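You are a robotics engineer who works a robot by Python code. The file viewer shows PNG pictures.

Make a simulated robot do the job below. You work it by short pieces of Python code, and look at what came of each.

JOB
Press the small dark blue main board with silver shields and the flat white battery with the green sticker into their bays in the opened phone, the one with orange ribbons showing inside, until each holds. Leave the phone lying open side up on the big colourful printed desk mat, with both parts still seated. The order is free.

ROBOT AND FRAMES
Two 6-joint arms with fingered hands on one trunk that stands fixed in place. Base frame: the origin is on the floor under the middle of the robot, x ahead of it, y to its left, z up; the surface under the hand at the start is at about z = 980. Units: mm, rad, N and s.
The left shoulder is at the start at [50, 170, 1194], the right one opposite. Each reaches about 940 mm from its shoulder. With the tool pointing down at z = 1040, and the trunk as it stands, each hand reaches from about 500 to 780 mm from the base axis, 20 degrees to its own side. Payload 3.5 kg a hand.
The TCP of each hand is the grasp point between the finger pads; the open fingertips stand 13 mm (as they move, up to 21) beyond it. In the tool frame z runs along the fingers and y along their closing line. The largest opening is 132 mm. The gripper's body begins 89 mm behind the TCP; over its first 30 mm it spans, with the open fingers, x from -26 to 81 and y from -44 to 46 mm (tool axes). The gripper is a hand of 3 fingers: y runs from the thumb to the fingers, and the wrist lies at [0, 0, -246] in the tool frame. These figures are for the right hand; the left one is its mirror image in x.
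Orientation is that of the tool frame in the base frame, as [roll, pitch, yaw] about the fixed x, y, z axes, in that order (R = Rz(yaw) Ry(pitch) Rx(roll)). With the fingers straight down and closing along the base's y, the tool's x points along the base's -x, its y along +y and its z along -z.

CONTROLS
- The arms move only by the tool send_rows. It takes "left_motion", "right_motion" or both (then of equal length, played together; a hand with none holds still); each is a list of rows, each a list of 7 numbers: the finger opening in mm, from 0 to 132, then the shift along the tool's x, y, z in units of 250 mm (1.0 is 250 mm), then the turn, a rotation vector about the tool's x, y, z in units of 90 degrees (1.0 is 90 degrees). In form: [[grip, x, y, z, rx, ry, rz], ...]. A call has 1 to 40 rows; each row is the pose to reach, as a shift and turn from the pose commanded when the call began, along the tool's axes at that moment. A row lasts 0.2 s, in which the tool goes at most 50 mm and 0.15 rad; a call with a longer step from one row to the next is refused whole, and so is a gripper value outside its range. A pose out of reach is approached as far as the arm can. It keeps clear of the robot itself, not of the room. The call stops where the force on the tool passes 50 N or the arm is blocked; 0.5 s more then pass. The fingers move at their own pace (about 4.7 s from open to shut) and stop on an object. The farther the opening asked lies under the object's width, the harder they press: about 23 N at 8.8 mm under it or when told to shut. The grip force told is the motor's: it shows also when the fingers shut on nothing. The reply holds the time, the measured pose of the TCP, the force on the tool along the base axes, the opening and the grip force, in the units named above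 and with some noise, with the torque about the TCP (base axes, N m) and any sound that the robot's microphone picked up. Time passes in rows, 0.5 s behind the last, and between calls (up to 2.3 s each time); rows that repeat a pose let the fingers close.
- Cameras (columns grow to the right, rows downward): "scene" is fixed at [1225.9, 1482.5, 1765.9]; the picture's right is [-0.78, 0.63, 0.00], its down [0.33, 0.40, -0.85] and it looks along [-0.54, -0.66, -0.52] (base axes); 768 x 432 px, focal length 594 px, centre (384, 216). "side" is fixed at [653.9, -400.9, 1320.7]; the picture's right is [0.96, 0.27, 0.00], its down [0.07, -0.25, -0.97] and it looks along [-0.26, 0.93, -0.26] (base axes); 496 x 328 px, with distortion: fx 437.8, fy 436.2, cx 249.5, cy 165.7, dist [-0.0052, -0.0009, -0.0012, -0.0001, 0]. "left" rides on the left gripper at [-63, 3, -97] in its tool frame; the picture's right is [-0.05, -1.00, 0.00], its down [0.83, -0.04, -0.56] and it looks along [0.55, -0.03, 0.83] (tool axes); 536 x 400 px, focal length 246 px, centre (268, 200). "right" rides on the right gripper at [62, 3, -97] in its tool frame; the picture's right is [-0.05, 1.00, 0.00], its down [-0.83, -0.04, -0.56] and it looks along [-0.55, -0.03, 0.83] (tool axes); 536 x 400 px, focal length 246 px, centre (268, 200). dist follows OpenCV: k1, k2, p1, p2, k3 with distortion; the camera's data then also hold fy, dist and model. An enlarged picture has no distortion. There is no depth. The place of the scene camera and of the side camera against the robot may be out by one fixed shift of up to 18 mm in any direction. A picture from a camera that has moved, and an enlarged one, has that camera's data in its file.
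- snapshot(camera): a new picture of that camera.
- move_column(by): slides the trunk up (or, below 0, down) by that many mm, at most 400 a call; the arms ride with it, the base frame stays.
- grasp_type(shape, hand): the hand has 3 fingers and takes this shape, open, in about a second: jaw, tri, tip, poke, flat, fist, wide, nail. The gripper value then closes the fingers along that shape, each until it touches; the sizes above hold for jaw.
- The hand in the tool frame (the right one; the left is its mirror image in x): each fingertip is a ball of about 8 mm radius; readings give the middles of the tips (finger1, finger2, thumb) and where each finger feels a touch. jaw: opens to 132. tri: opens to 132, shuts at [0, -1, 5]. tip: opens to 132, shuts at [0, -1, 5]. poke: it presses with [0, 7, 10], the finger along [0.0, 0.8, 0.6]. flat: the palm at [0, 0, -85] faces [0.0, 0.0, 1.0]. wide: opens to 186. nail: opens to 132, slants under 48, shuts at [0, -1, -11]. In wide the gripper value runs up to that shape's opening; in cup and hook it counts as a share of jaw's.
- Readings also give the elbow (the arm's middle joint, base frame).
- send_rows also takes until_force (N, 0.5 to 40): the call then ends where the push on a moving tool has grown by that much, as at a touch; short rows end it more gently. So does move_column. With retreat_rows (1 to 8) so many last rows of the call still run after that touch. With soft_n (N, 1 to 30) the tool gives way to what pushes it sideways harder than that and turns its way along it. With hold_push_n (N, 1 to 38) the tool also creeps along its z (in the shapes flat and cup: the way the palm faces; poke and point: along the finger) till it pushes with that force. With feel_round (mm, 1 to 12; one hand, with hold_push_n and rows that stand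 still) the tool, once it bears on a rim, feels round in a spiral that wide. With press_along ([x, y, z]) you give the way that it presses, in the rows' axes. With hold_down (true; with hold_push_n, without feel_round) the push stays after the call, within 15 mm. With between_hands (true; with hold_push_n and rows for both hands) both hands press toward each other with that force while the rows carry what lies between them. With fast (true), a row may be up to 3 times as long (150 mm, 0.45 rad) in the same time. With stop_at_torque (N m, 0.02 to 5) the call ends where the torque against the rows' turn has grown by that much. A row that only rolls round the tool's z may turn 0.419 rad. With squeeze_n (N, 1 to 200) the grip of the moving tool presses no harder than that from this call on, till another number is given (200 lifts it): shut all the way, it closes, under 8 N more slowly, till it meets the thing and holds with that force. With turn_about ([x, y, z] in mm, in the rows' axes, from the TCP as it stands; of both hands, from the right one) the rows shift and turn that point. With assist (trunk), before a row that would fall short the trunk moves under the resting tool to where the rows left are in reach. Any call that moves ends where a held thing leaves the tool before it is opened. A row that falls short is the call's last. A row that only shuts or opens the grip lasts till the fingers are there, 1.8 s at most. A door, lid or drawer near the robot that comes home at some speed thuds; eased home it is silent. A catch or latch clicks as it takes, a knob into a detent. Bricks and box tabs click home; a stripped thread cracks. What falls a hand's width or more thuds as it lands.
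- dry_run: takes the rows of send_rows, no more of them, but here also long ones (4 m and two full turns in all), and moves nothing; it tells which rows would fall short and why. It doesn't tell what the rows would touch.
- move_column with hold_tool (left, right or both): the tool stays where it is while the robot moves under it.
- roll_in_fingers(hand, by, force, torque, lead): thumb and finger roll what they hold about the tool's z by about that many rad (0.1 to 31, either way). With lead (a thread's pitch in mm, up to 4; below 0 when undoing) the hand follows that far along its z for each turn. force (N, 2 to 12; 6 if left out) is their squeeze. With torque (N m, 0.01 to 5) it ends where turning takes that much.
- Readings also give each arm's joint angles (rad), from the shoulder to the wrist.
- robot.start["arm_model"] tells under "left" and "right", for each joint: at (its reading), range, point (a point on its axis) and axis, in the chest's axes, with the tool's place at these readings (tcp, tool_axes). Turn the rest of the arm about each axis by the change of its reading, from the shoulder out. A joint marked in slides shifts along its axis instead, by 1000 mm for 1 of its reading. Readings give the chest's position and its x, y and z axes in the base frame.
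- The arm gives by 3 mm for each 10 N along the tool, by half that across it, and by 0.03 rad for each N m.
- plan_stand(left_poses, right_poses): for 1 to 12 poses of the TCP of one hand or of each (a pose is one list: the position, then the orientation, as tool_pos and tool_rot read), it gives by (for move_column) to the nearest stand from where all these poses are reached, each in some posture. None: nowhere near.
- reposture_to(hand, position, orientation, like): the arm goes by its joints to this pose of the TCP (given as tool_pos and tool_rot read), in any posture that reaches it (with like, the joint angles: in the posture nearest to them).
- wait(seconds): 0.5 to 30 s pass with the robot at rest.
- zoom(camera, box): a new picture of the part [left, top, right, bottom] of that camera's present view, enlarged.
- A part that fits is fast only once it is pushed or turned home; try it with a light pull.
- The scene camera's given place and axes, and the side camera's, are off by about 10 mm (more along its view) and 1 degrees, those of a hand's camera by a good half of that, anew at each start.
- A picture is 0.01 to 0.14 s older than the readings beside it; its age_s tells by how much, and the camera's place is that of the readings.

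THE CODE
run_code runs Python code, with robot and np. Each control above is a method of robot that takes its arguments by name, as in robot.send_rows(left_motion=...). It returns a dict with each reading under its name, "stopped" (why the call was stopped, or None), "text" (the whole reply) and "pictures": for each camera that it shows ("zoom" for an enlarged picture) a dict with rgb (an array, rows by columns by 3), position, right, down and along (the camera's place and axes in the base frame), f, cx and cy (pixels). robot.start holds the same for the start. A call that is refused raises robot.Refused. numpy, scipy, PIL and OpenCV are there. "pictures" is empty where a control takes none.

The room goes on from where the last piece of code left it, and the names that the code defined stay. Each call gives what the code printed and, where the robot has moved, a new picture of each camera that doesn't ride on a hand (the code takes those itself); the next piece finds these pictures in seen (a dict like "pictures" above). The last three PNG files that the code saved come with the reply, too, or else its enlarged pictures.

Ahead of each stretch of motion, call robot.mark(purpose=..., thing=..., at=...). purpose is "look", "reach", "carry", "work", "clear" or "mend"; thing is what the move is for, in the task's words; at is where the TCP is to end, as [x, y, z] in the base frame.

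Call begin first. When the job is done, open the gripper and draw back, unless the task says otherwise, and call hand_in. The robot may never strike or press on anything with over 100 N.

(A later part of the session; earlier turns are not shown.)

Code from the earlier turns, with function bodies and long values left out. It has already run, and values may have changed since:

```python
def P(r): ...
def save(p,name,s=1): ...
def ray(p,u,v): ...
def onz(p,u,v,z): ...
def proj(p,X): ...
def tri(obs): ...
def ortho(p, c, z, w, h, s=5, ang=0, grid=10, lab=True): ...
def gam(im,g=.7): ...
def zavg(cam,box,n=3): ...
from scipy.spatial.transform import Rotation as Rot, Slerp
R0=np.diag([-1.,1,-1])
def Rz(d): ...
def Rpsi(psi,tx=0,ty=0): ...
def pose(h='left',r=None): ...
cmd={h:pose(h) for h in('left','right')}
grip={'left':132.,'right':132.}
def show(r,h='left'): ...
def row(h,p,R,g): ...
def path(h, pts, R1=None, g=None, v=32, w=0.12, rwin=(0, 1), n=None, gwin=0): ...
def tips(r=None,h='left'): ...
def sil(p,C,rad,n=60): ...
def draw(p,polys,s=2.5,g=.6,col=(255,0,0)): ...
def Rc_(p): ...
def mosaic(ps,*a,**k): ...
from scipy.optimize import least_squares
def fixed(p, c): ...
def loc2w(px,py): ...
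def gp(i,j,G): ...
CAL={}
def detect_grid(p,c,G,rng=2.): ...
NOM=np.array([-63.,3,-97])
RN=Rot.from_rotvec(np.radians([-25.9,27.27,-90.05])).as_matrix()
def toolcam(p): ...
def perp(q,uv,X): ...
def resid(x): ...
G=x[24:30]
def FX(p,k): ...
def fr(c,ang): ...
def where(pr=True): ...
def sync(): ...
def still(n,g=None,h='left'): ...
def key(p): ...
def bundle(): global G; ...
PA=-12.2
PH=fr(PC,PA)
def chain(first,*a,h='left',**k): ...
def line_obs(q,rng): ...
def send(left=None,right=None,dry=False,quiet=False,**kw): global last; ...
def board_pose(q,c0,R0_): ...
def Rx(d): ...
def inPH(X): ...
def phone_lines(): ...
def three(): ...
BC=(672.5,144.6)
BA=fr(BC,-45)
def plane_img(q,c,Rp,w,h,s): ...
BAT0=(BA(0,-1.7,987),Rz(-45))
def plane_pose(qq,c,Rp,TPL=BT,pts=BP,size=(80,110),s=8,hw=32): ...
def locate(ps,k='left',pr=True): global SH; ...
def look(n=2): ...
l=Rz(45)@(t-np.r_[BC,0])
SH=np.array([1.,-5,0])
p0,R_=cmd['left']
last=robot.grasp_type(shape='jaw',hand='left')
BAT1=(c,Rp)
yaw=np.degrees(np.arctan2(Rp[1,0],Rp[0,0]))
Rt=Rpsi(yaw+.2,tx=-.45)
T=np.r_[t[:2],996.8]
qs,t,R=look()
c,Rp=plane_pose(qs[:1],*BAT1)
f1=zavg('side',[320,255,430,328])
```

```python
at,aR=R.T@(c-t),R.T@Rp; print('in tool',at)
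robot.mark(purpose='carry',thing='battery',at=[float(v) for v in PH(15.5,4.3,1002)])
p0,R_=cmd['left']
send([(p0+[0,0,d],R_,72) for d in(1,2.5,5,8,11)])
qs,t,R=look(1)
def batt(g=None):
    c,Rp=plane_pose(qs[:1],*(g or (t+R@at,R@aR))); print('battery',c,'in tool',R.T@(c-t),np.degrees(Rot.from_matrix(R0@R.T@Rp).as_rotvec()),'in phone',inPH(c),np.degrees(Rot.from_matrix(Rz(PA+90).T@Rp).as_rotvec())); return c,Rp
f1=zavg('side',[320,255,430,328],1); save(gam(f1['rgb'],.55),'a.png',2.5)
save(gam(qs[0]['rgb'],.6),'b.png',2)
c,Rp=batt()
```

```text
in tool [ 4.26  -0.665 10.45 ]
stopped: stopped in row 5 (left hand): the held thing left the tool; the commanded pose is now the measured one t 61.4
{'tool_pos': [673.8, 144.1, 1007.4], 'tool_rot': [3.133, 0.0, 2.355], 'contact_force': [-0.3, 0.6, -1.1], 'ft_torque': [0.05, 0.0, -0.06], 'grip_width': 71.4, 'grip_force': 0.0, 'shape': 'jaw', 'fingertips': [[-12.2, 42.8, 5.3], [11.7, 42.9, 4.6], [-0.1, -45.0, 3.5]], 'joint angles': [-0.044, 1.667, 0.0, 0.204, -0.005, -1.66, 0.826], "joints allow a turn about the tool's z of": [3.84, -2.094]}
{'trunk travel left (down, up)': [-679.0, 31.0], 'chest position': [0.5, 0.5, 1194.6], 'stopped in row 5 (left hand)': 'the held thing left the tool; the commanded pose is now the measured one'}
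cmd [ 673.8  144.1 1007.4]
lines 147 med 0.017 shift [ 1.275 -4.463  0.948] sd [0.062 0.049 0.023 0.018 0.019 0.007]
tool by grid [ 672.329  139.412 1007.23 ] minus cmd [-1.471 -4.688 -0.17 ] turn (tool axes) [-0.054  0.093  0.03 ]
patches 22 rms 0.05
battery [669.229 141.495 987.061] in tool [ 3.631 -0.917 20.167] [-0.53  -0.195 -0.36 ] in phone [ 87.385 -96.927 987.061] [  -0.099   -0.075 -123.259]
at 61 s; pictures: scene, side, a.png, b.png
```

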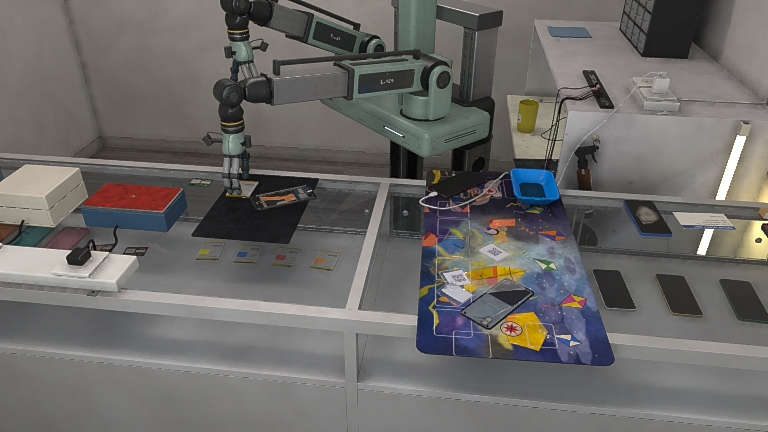

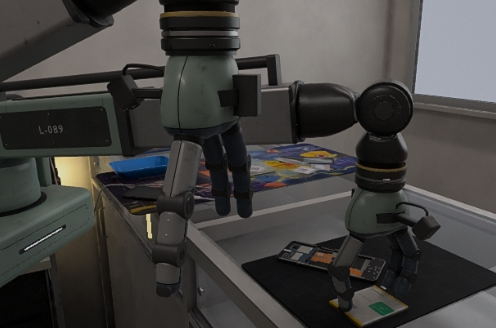

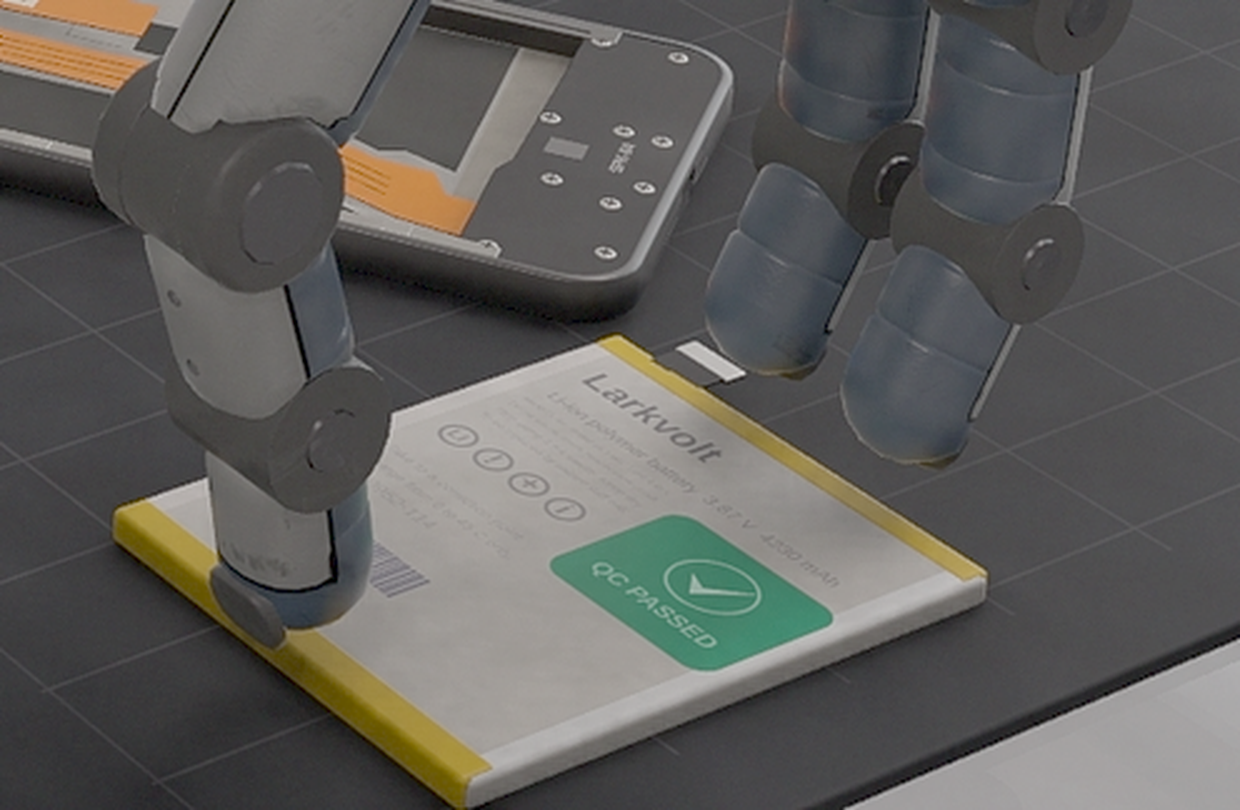

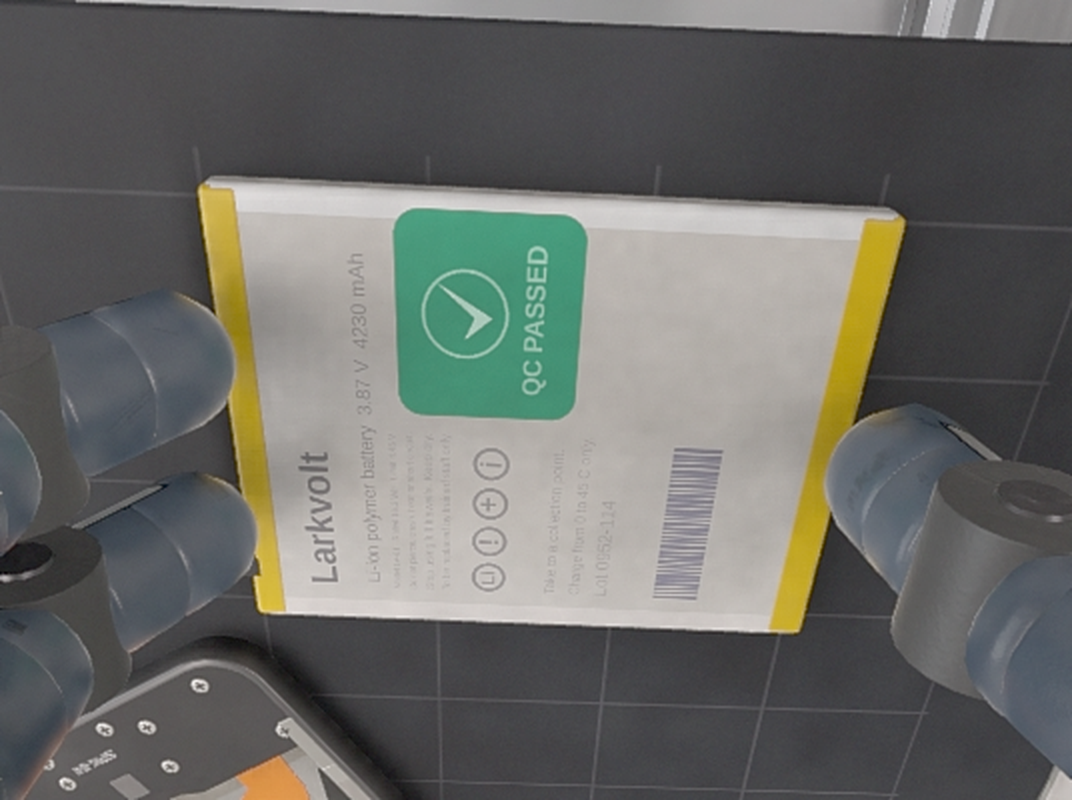

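```python
BAT1=(c,Rp); yaw=np.degrees(np.arctan2(Rp[1,0],Rp[0,0]))
cmd['left']=(t,R)
T=c+Rp@[0.5,0,0]; T[2]=997
robot.mark(purpose='mend',thing='battery',at=[float(T[0]),float(T[1]),984.])
last=robot.grasp_type(shape='nail',hand='left'); grip['left']=132
send(path('left',[T+[0,0,13],T],Rpsi(yaw-90,tx=-.7),g=62,w=.135),squeeze_n=10)
qs,t,R=look(); c,Rp=batt(BAT1)
f1=zavg('side',[310,248,430,328]); save(gam(f1['rgb'],.55),'a.png',2.5)
save(gam(qs[0]['rgb'],.6),'b.png',2)
f3=zavg('scene',[208,168,272,204],3); save(gam(f3['rgb'],.6),'c.png',1.8)
```

```text
stopped: None t 66.1
{'tool_pos': [671.1, 146.9, 997.1], 'tool_rot': [3.128, 0.003, 0.779], 'contact_force': [-1.0, 0.0, -0.1], 'ft_torque': [-0.01, 0.0, -0.01], 'grip_width': 62.1, 'grip_force': 0.0, 'shape': 'nail', 'fingertips': [[-11.9, 39.4, -1.6], [11.7, 38.3, -0.5], [0.2, -39.7, -1.9]], 'joint angles': [-0.033, 1.651, 0.0, 0.201, 0.012, -1.644, -0.757], "joints allow a turn about the tool's z of": [2.094, -3.665]}
{'trunk travel left (down, up)': [-679.0, 31.0], 'chest position': [0.5, 0.5, 1194.7]}
cmd [669.579 141.139 997.   ]
lines 268 med 0.02 shift [-0.969 -4.891 -0.159] sd [0.025 0.025 0.021 0.006 0.009 0.007]
tool by grid [669.796 141.535 997.123] minus cmd [0.217 0.396 0.123] turn (tool axes) [-0.145 -0.049 -0.105]
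patches 21 rms 0.08
battery [669.22  141.497 987.003] in tool [-0.427 -0.527 10.114] [-0.656  0.702 89.902] in phone [ 87.377 -96.927 987.003] [   0.009    0.034 -123.25 ]
at 66 s; pictures: scene, side, a.png, b.png, c.png
```

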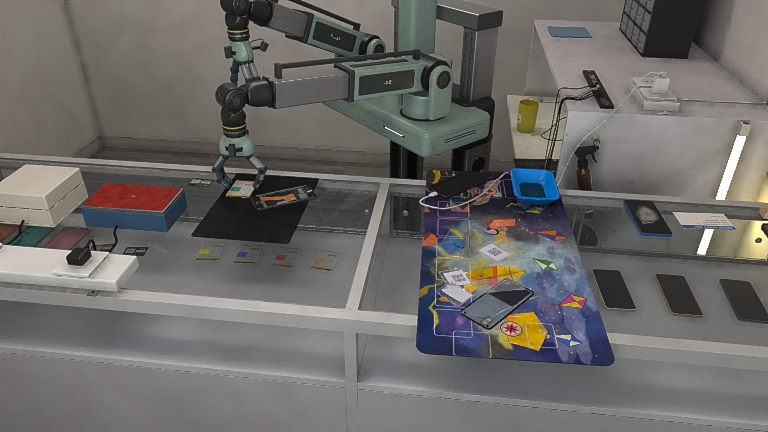

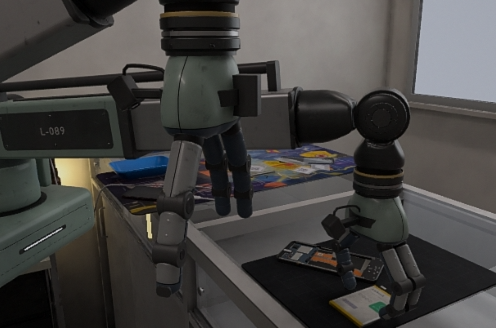

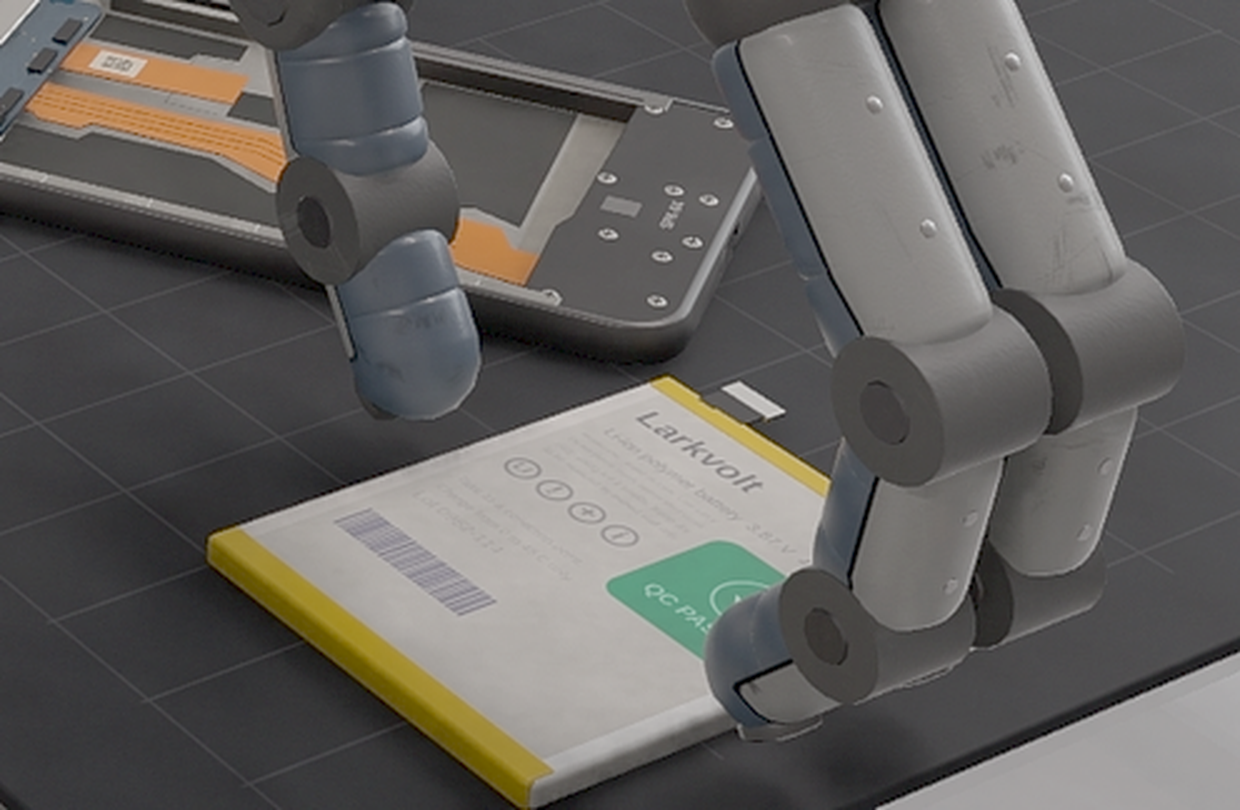

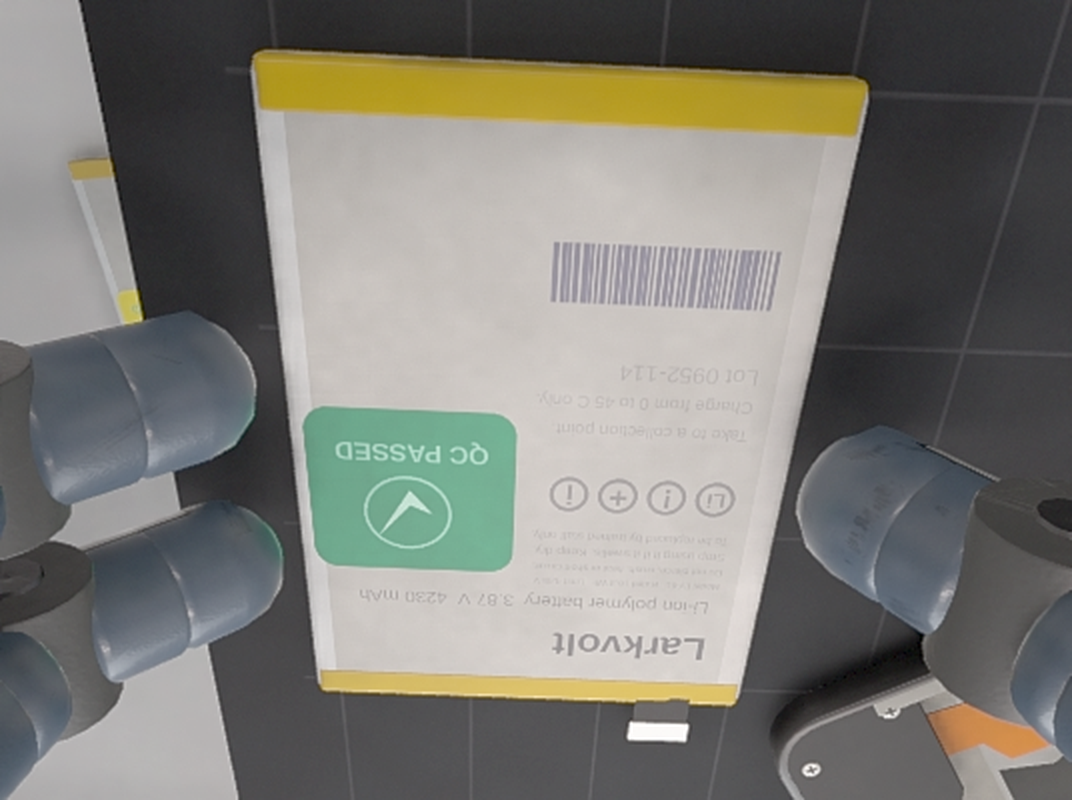

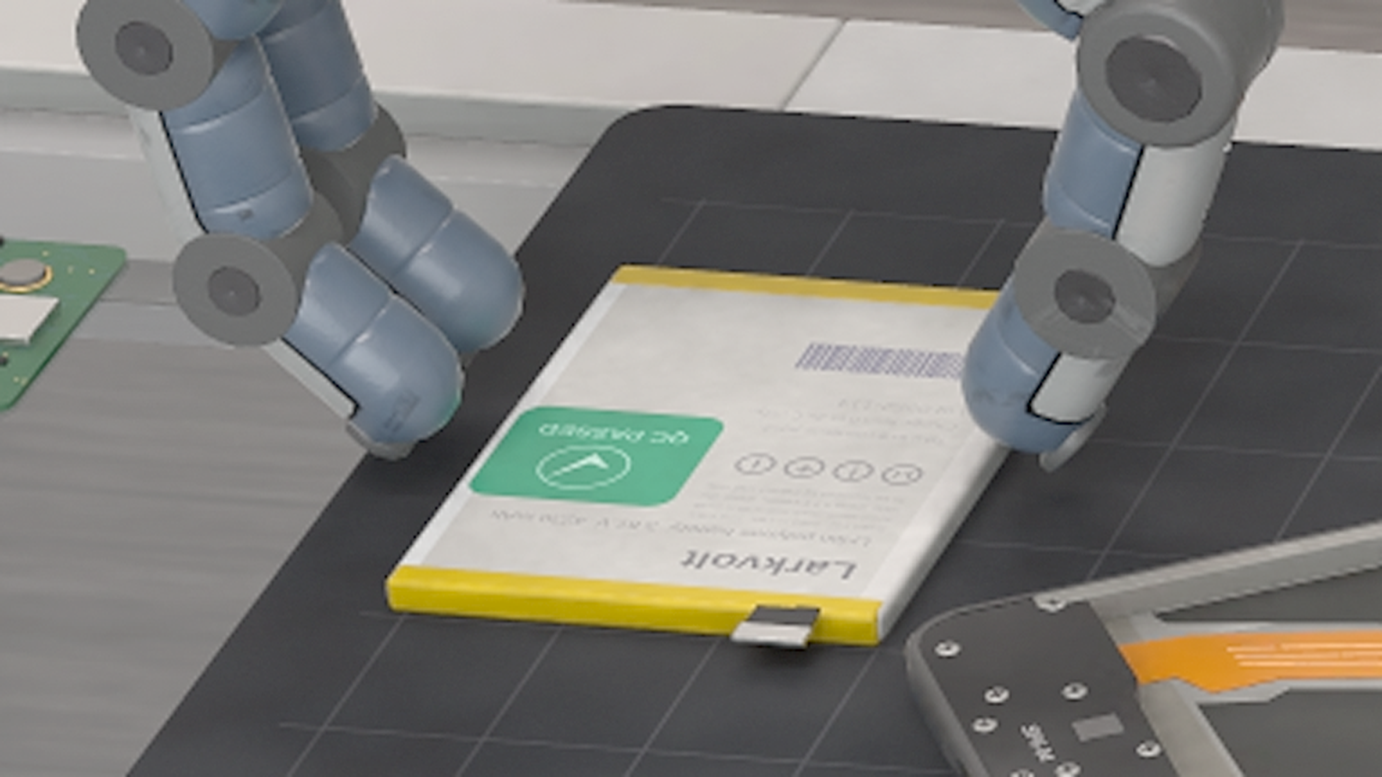

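```python
BAT1=(c,Rp); cmd['left']=(t,R); SH=np.array([-.5,-5,0])
T=np.r_[t[:2],989.5]; Rt=Rpsi(yaw-90,tx=-.6)
send(path('left',[T],Rt,g=59,n=4))
send(still(8),hold_push_n=10)
qs,t,R=look(); c,Rp=batt(BAT1)
def pics():
    f1=zavg('side',[310,248,430,328],1); save(gam(f1['rgb'],.55),'a.png',2.2)
    save(gam(qs[0]['rgb'],.6),'b.png',2)
    f3=zavg('scene',[208,168,272,204],1); save(gam(f3['rgb'],.6),'c.png',1.6)
pics()
```

```text
stopped: None t 67.7
{'tool_pos': [670.3, 147.1, 990.0], 'tool_rot': [3.128, 0.004, 0.78], 'contact_force': [0.3, 0.7, -0.8], 'ft_torque': [0.0, 0.01, 0.02], 'grip_width': 59.1, 'grip_force': 0.1, 'shape': 'nail', 'fingertips': [[-11.8, 37.4, -3.4], [12.9, 38.1, -2.2], [0.0, -37.9, -5.3]], 'joint angles': [-0.033, 1.639, 0.0, 0.201, 0.012, -1.632, -0.757], "joints allow a turn about the tool's z of": [2.094, -3.665]}
{'trunk travel left (down, up)': [-679.0, 31.0], 'chest position': [0.4, 0.5, 1194.7]}
cmd [669.796 141.535 989.5  ]
stopped: None t 70.0
{'tool_pos': [669.4, 147.3, 988.7], 'tool_rot': [-3.14, -0.001, 0.775], 'contact_force': [0.4, -0.3, 10.9], 'mean force': [-1.0, 0.2, 8.86], 'ft_torque': [0.25, 0.3, 0.0], 'grip_width': 58.7, 'grip_force': 0.0, 'shape': 'nail', 'fingertips': [[-12.0, 37.9, -3.4], [12.9, 38.1, -2.2], [0.0, -37.7, -4.1]], 'touch': [None, None, [-1.7, -38.3, 6.5]], 'joint angles': [-0.037, 1.637, 0.0, 0.202, -0.002, -1.637, -0.757], "joints allow a turn about the tool's z of": [2.094, -3.665]}
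{'trunk travel left (down, up)': [-679.0, 31.0], 'chest position': [0.3, 0.4, 1193.2]}
cmd [669.4 147.3 988.7]
lines 256 med 0.022 shift [-0.456 -3.367  0.314] sd [0.027 0.026 0.022 0.007 0.01  0.007]
tool by grid [668.887 142.284 989.226] minus cmd [-0.513 -5.016  0.526] turn (tool axes) [0.545 0.316 0.114]
patches 21 rms 0.09
battery [669.215 141.498 987.014] in tool [-0.329  0.788  2.211] [-0.317 -0.206 90.116] in phone [ 87.371 -96.928 987.014] [   0.007    0.027 -123.255]
at 70 s; pictures: scene, side, a.png, b.png, c.png
```

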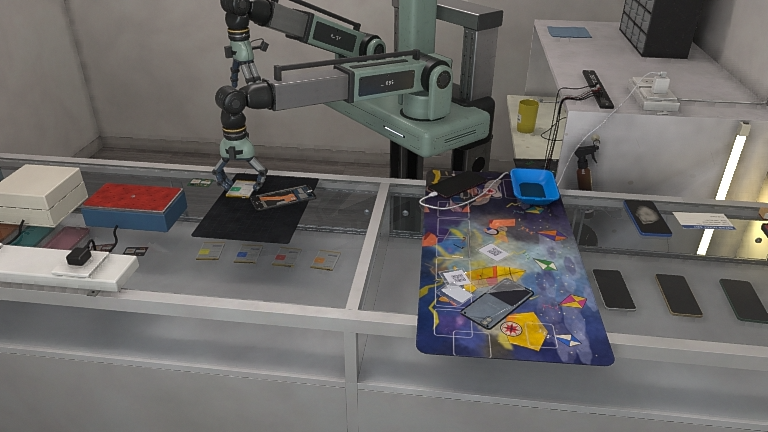

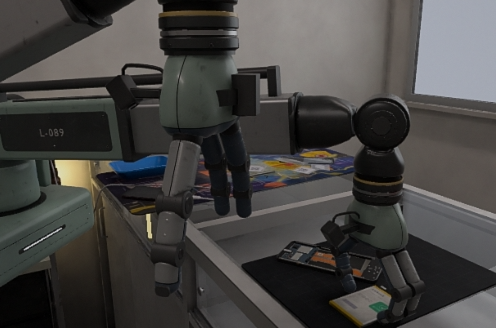

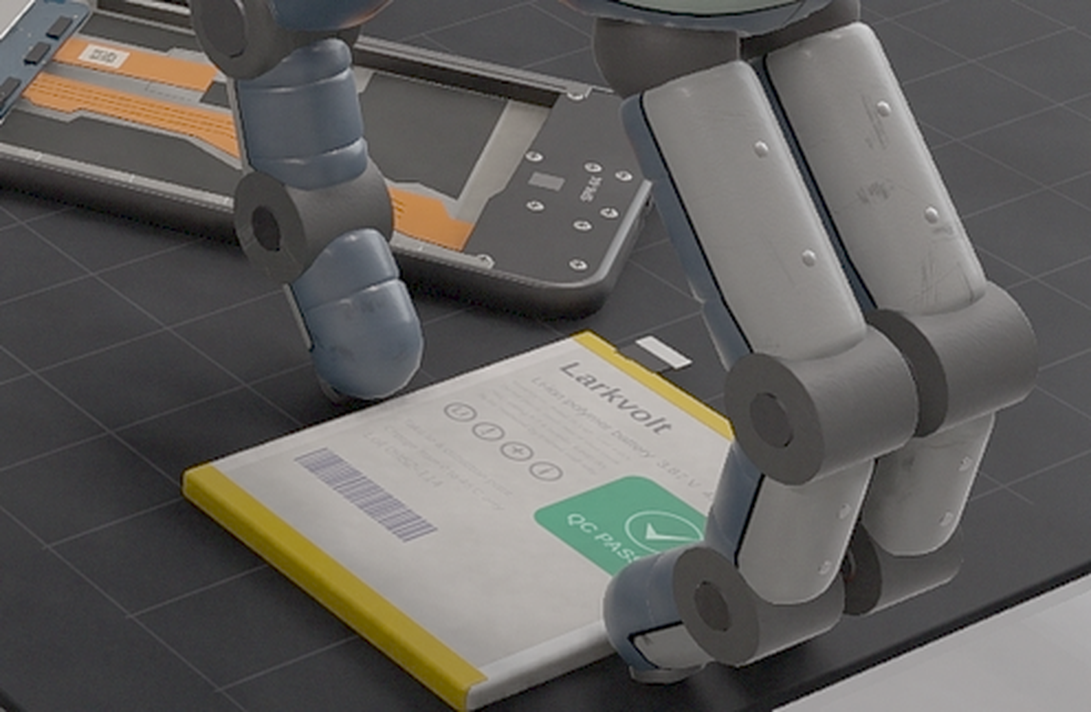

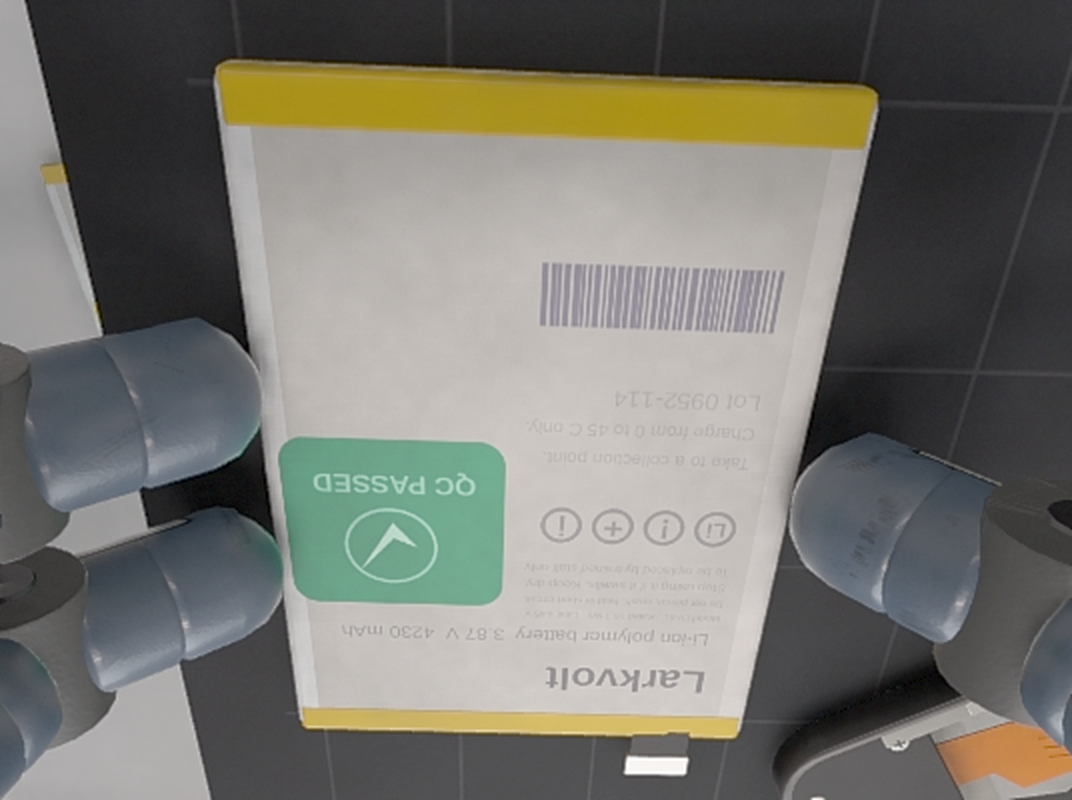

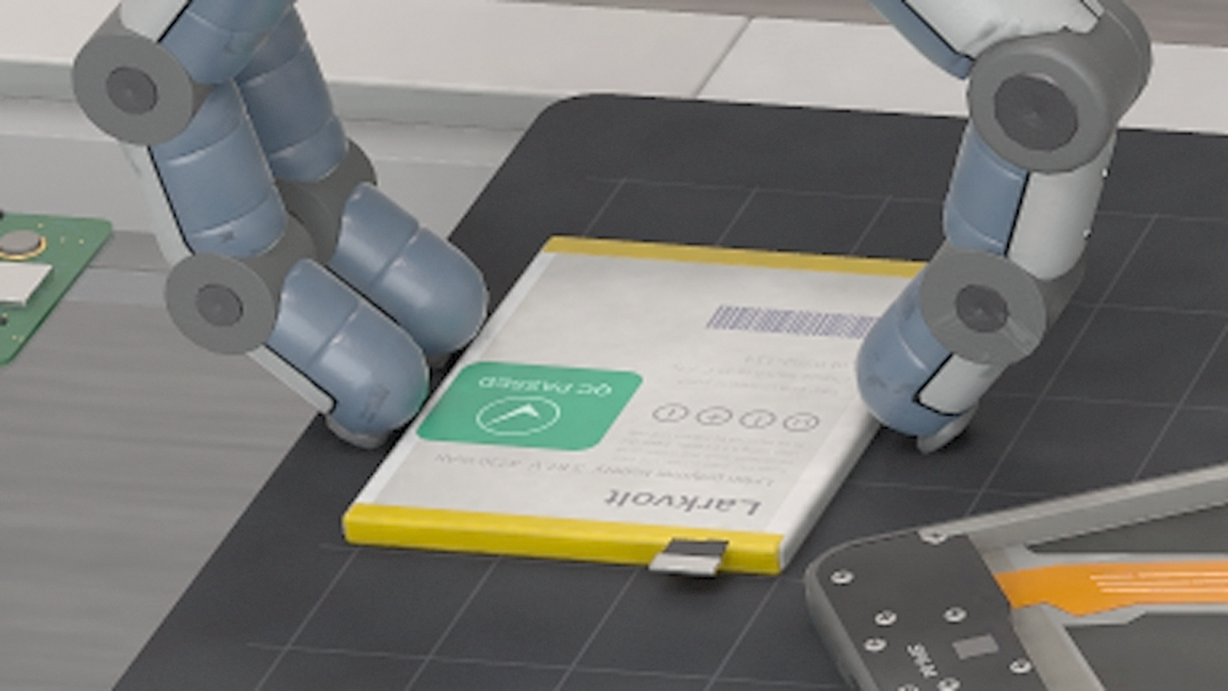

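```python
send(still(3,47),hold_push_n=12,squeeze_n=18)
qs,t,R=look(1); c,Rp=batt(BAT1)
pics()
```

```text
stopped: None t 71.9
{'tool_pos': [670.3, 147.4, 984.3], 'tool_rot': [3.134, -0.005, 0.773], 'contact_force': [0.8, 0.4, 10.3], 'mean force': [-0.07, 0.11, 10.46], 'ft_torque': [0.06, 0.05, 0.0], 'grip_width': 50.9, 'grip_force': 10.3, 'shape': 'nail', 'fingertips': [[-11.8, 33.6, -8.9], [11.8, 33.8, -8.8], [-0.3, -36.3, -8.2]], 'touch': [[-12.3, 31.4, -0.4], [11.5, 31.1, -1.8], [-0.6, -32.2, -0.4]], 'joint angles': [-0.035, 1.63, 0.0, 0.201, 0.003, -1.623, -0.761], "joints allow a turn about the tool's z of": [2.094, -3.665]}
{'trunk travel left (down, up)': [-679.0, 31.0], 'chest position': [0.3, 0.4, 1193.2]}
cmd [670.3 147.4 984.3]
lines 236 med 0.018 shift [-0.424 -4.302  0.325] sd [0.027 0.027 0.024 0.007 0.01  0.008]
tool by grid [669.449 142.223 984.76 ] minus cmd [-0.851 -5.177  0.46 ] turn (tool axes) [0.078 0.362 0.138]
patches 20 rms 0.13
battery [668.761 142.259 986.82 ] in tool [-0.454 -0.488 -2.067] [-0.619  0.199 90.029] in phone [ 86.766 -96.28  986.82 ] [   0.055   -0.104 -123.364]
at 72 s; pictures: scene, side, a.png, b.png, c.png
```

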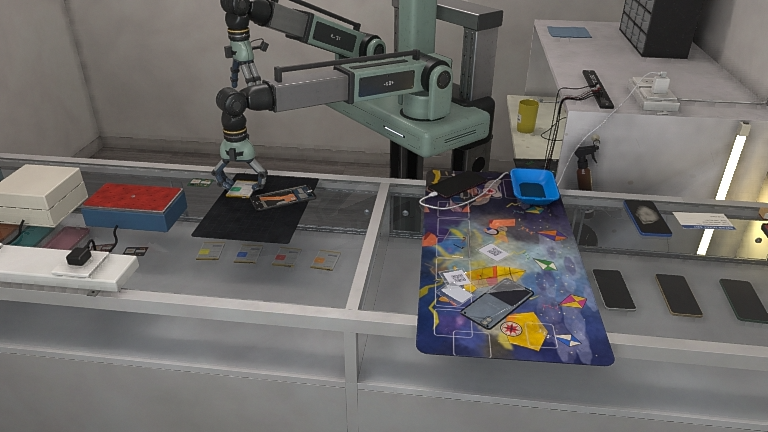

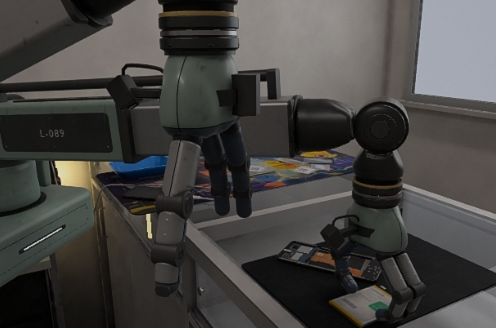

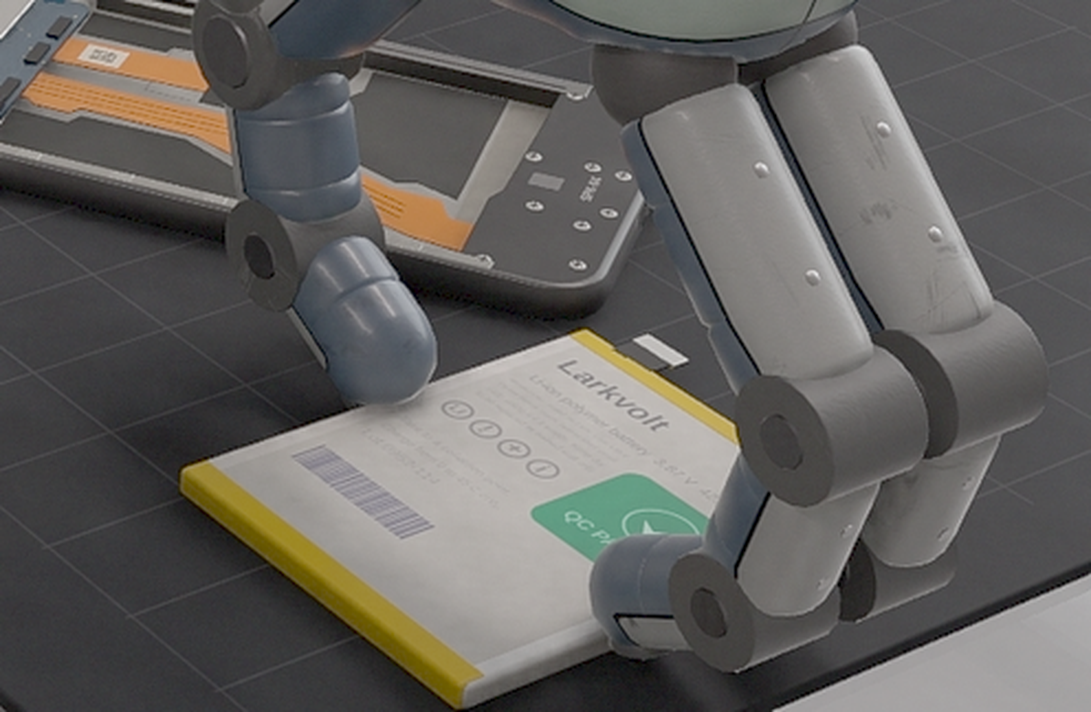

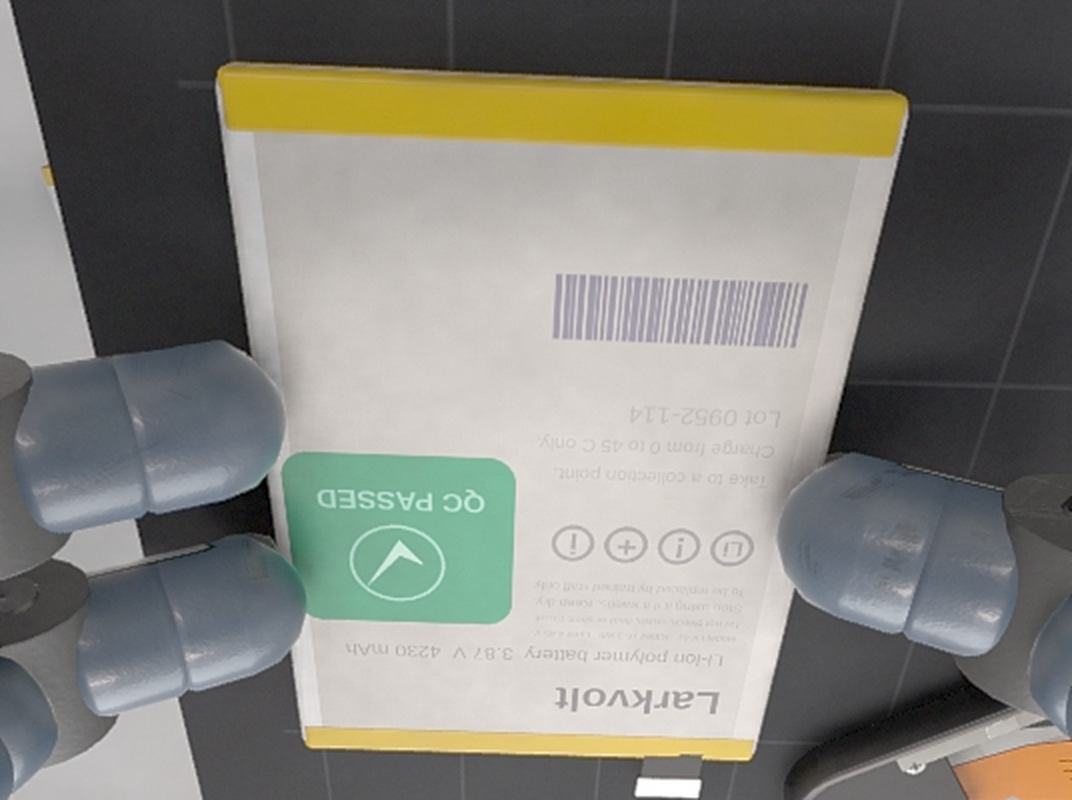

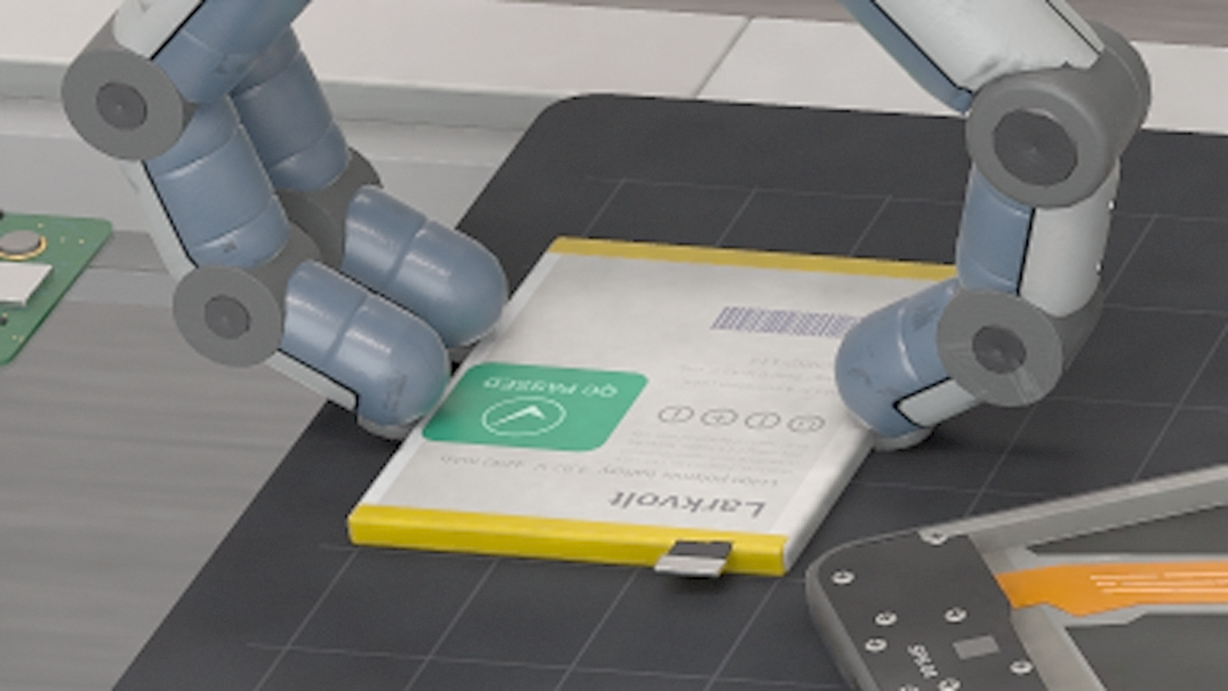

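```python
at,aR=R.T@(c-t),R.T@Rp
robot.mark(purpose='carry',thing='battery',at=[float(v) for v in PH(15.5,0.5,990)])
cmd['left']=(t-[0,0,5],cmd['left'][1]); p0,R_=cmd['left']
send([(p0+[0,0,d],R_,43) for d in(0,1.5,3,4.5,6,8,11,14)])
qs,t,R=look(1); pics(); c,Rp=batt()
```

```text
stopped: stopped in row 8 (left hand): the held thing left the tool; the commanded pose is now the measured one t 73.7
{'tool_pos': [669.2, 146.5, 991.1], 'tool_rot': [3.13, 0.001, 0.775], 'contact_force': [0.9, -0.3, 0.3], 'ft_torque': [-0.01, 0.0, 0.01], 'grip_width': 39.7, 'grip_force': 0.1, 'shape': 'nail', 'fingertips': [[-11.8, 29.5, -11.5], [12.0, 29.1, -10.7], [0.3, -29.4, -11.8]], 'joint angles': [-0.035, 1.641, 0.0, 0.199, 0.007, -1.634, -0.761], "joints allow a turn about the tool's z of": [2.094, -3.665]}
{'trunk travel left (down, up)': [-679.0, 31.0], 'chest position': [1.0, 0.6, 1192.9], 'stopped in row 8 (left hand)': 'the held thing left the tool; the commanded pose is now the measured one'}
cmd [669.2 146.5 991.1]
lines 246 med 0.017 shift [-1.535 -3.922  0.032] sd [0.025 0.025 0.021 0.007 0.009 0.006]
tool by grid [669.002 142.082 990.707] minus cmd [-0.198 -4.418 -0.393] turn (tool axes) [ 0.015  0.273 -0.006]
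patches 17 rms 0.09
battery [665.034 145.917 987.033] in tool [-0.164 -5.558  3.61 ] [-0.696  0.3   89.998] in phone [ 82.351 -93.492 987.033] [  -0.038    0.03  -123.389]
at 74 s; pictures: scene, side, a.png, b.png, c.png
```

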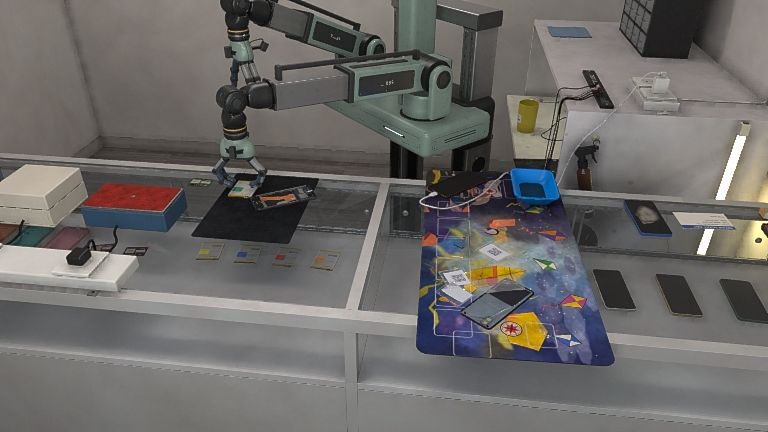

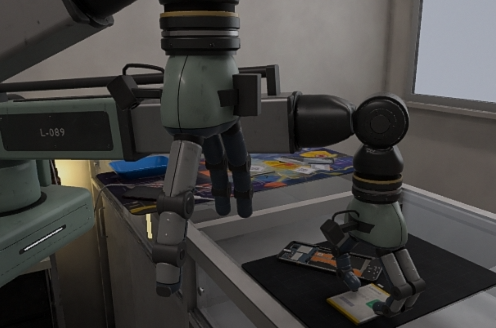

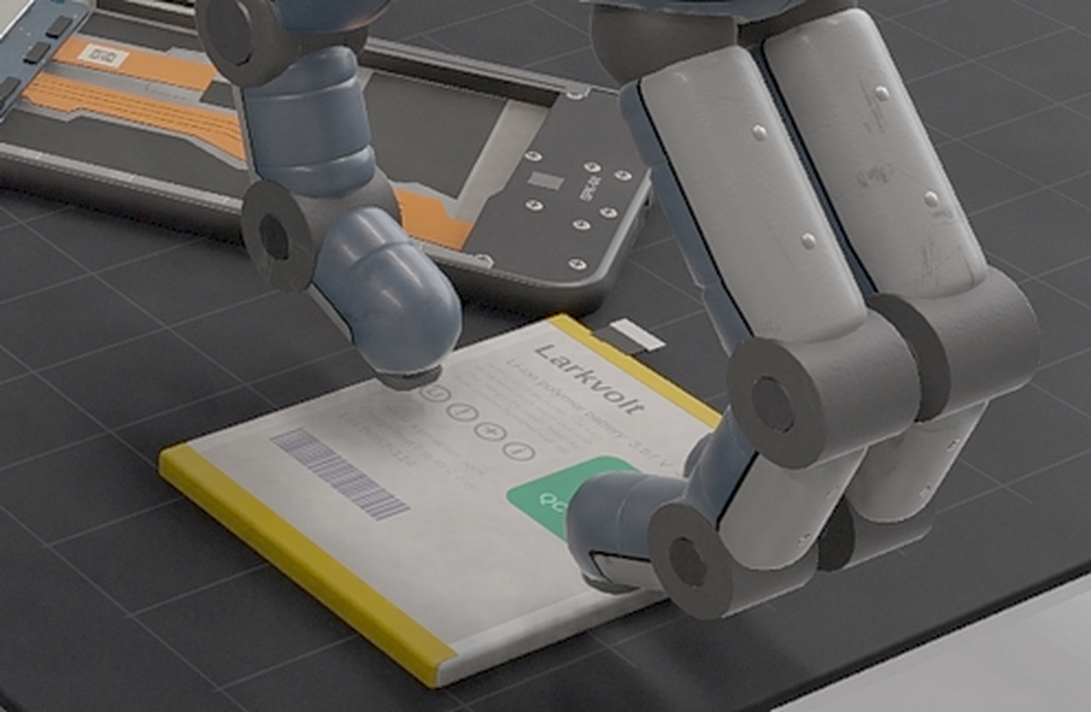

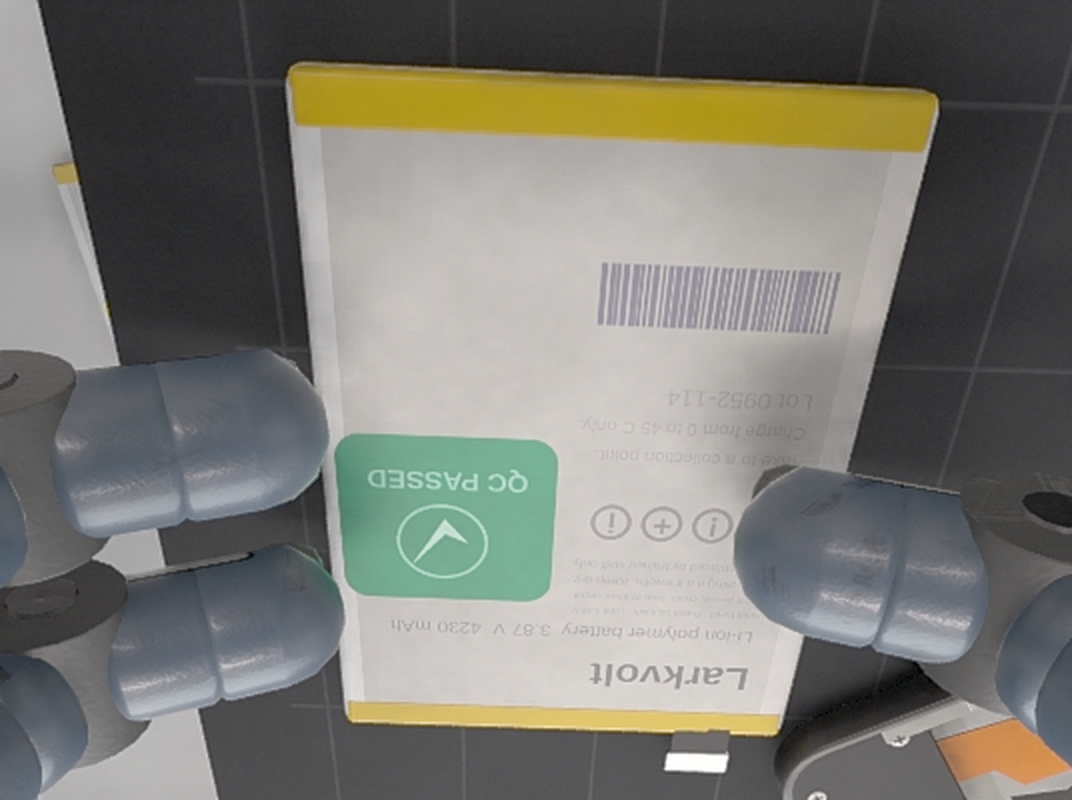

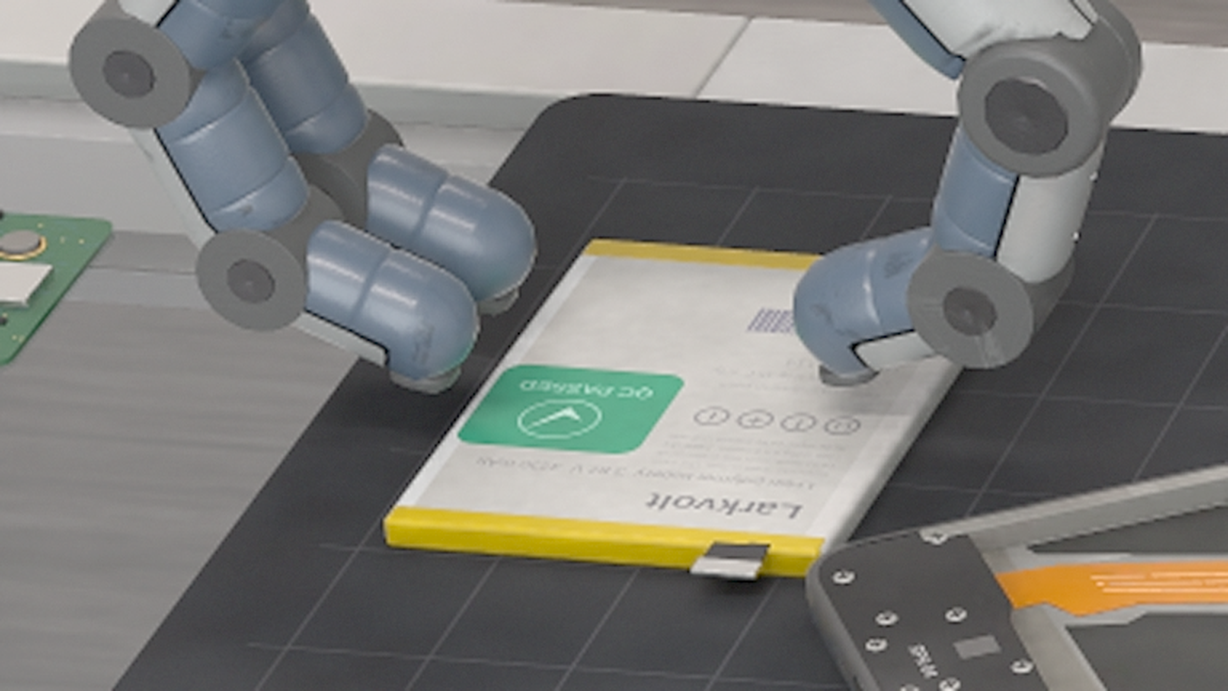

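```python
BAT1=(c,Rp); cmd['left']=(t,R)
rfull=P(robot.snapshot(camera='right'))
X=BA(45,-100,982); uv=proj(FX(rfull,'right'),X); print(X,uv)
rz=[zavg('right',b) for b in([uv[0]-40,uv[1]-30,uv[0]+40,uv[1]+30],[max(0,uv[0]-100),max(0,uv[1]-80),min(536,uv[0]+140),uv[1]+100])]
rq,_,_=locate(rz,'right')
save(gam(rz[0]['rgb'],.6),'a.png',2)
save(gam(ortho(rq[1],BA(30,-60,0),982.6,220,220,4.5,ang=-45,grid=10)),'b.png')
uv=proj(FX(seen['side'],'side'),BA(47,40,982)); print(uv)
e=zavg('side',[uv[0]-30,uv[1]-22,uv[0]+30,uv[1]+18],5); save(gam(e['rgb'],.5),'c.png',2.2); print(e['f'])
```

```text
[633.609  42.07  982.   ] [359.684 181.241]
lines 39 med 0.019 shift [-1.44  -2.438  0.483] sd [0.335 0.517 0.381 0.078 0.07  0.033]
[419.045 315.692]
Traceback (most recent call last):
  File "code43", line 10, in <module>
    e=zavg('side',[uv[0]-30,uv[1]-22,uv[0]+30,uv[1]+18],5); save(gam(e['rgb'],.5),'c.png',2.2); print(e['f'])
  File "code8", line 3, in zavg
    ps=[P(robot.zoom(camera=cam,box=[int(round(b)) for b in box])) for _ in range(n)]
          ~~~~~~~~~~^^^^^^^^^^^^^^^^^^^^^^^^^^^^^^^^^^^^^^^^^^^^^
Refused: 334 is not a number from 0 to 328
at 74 s; pictures: a.png, b.png
```

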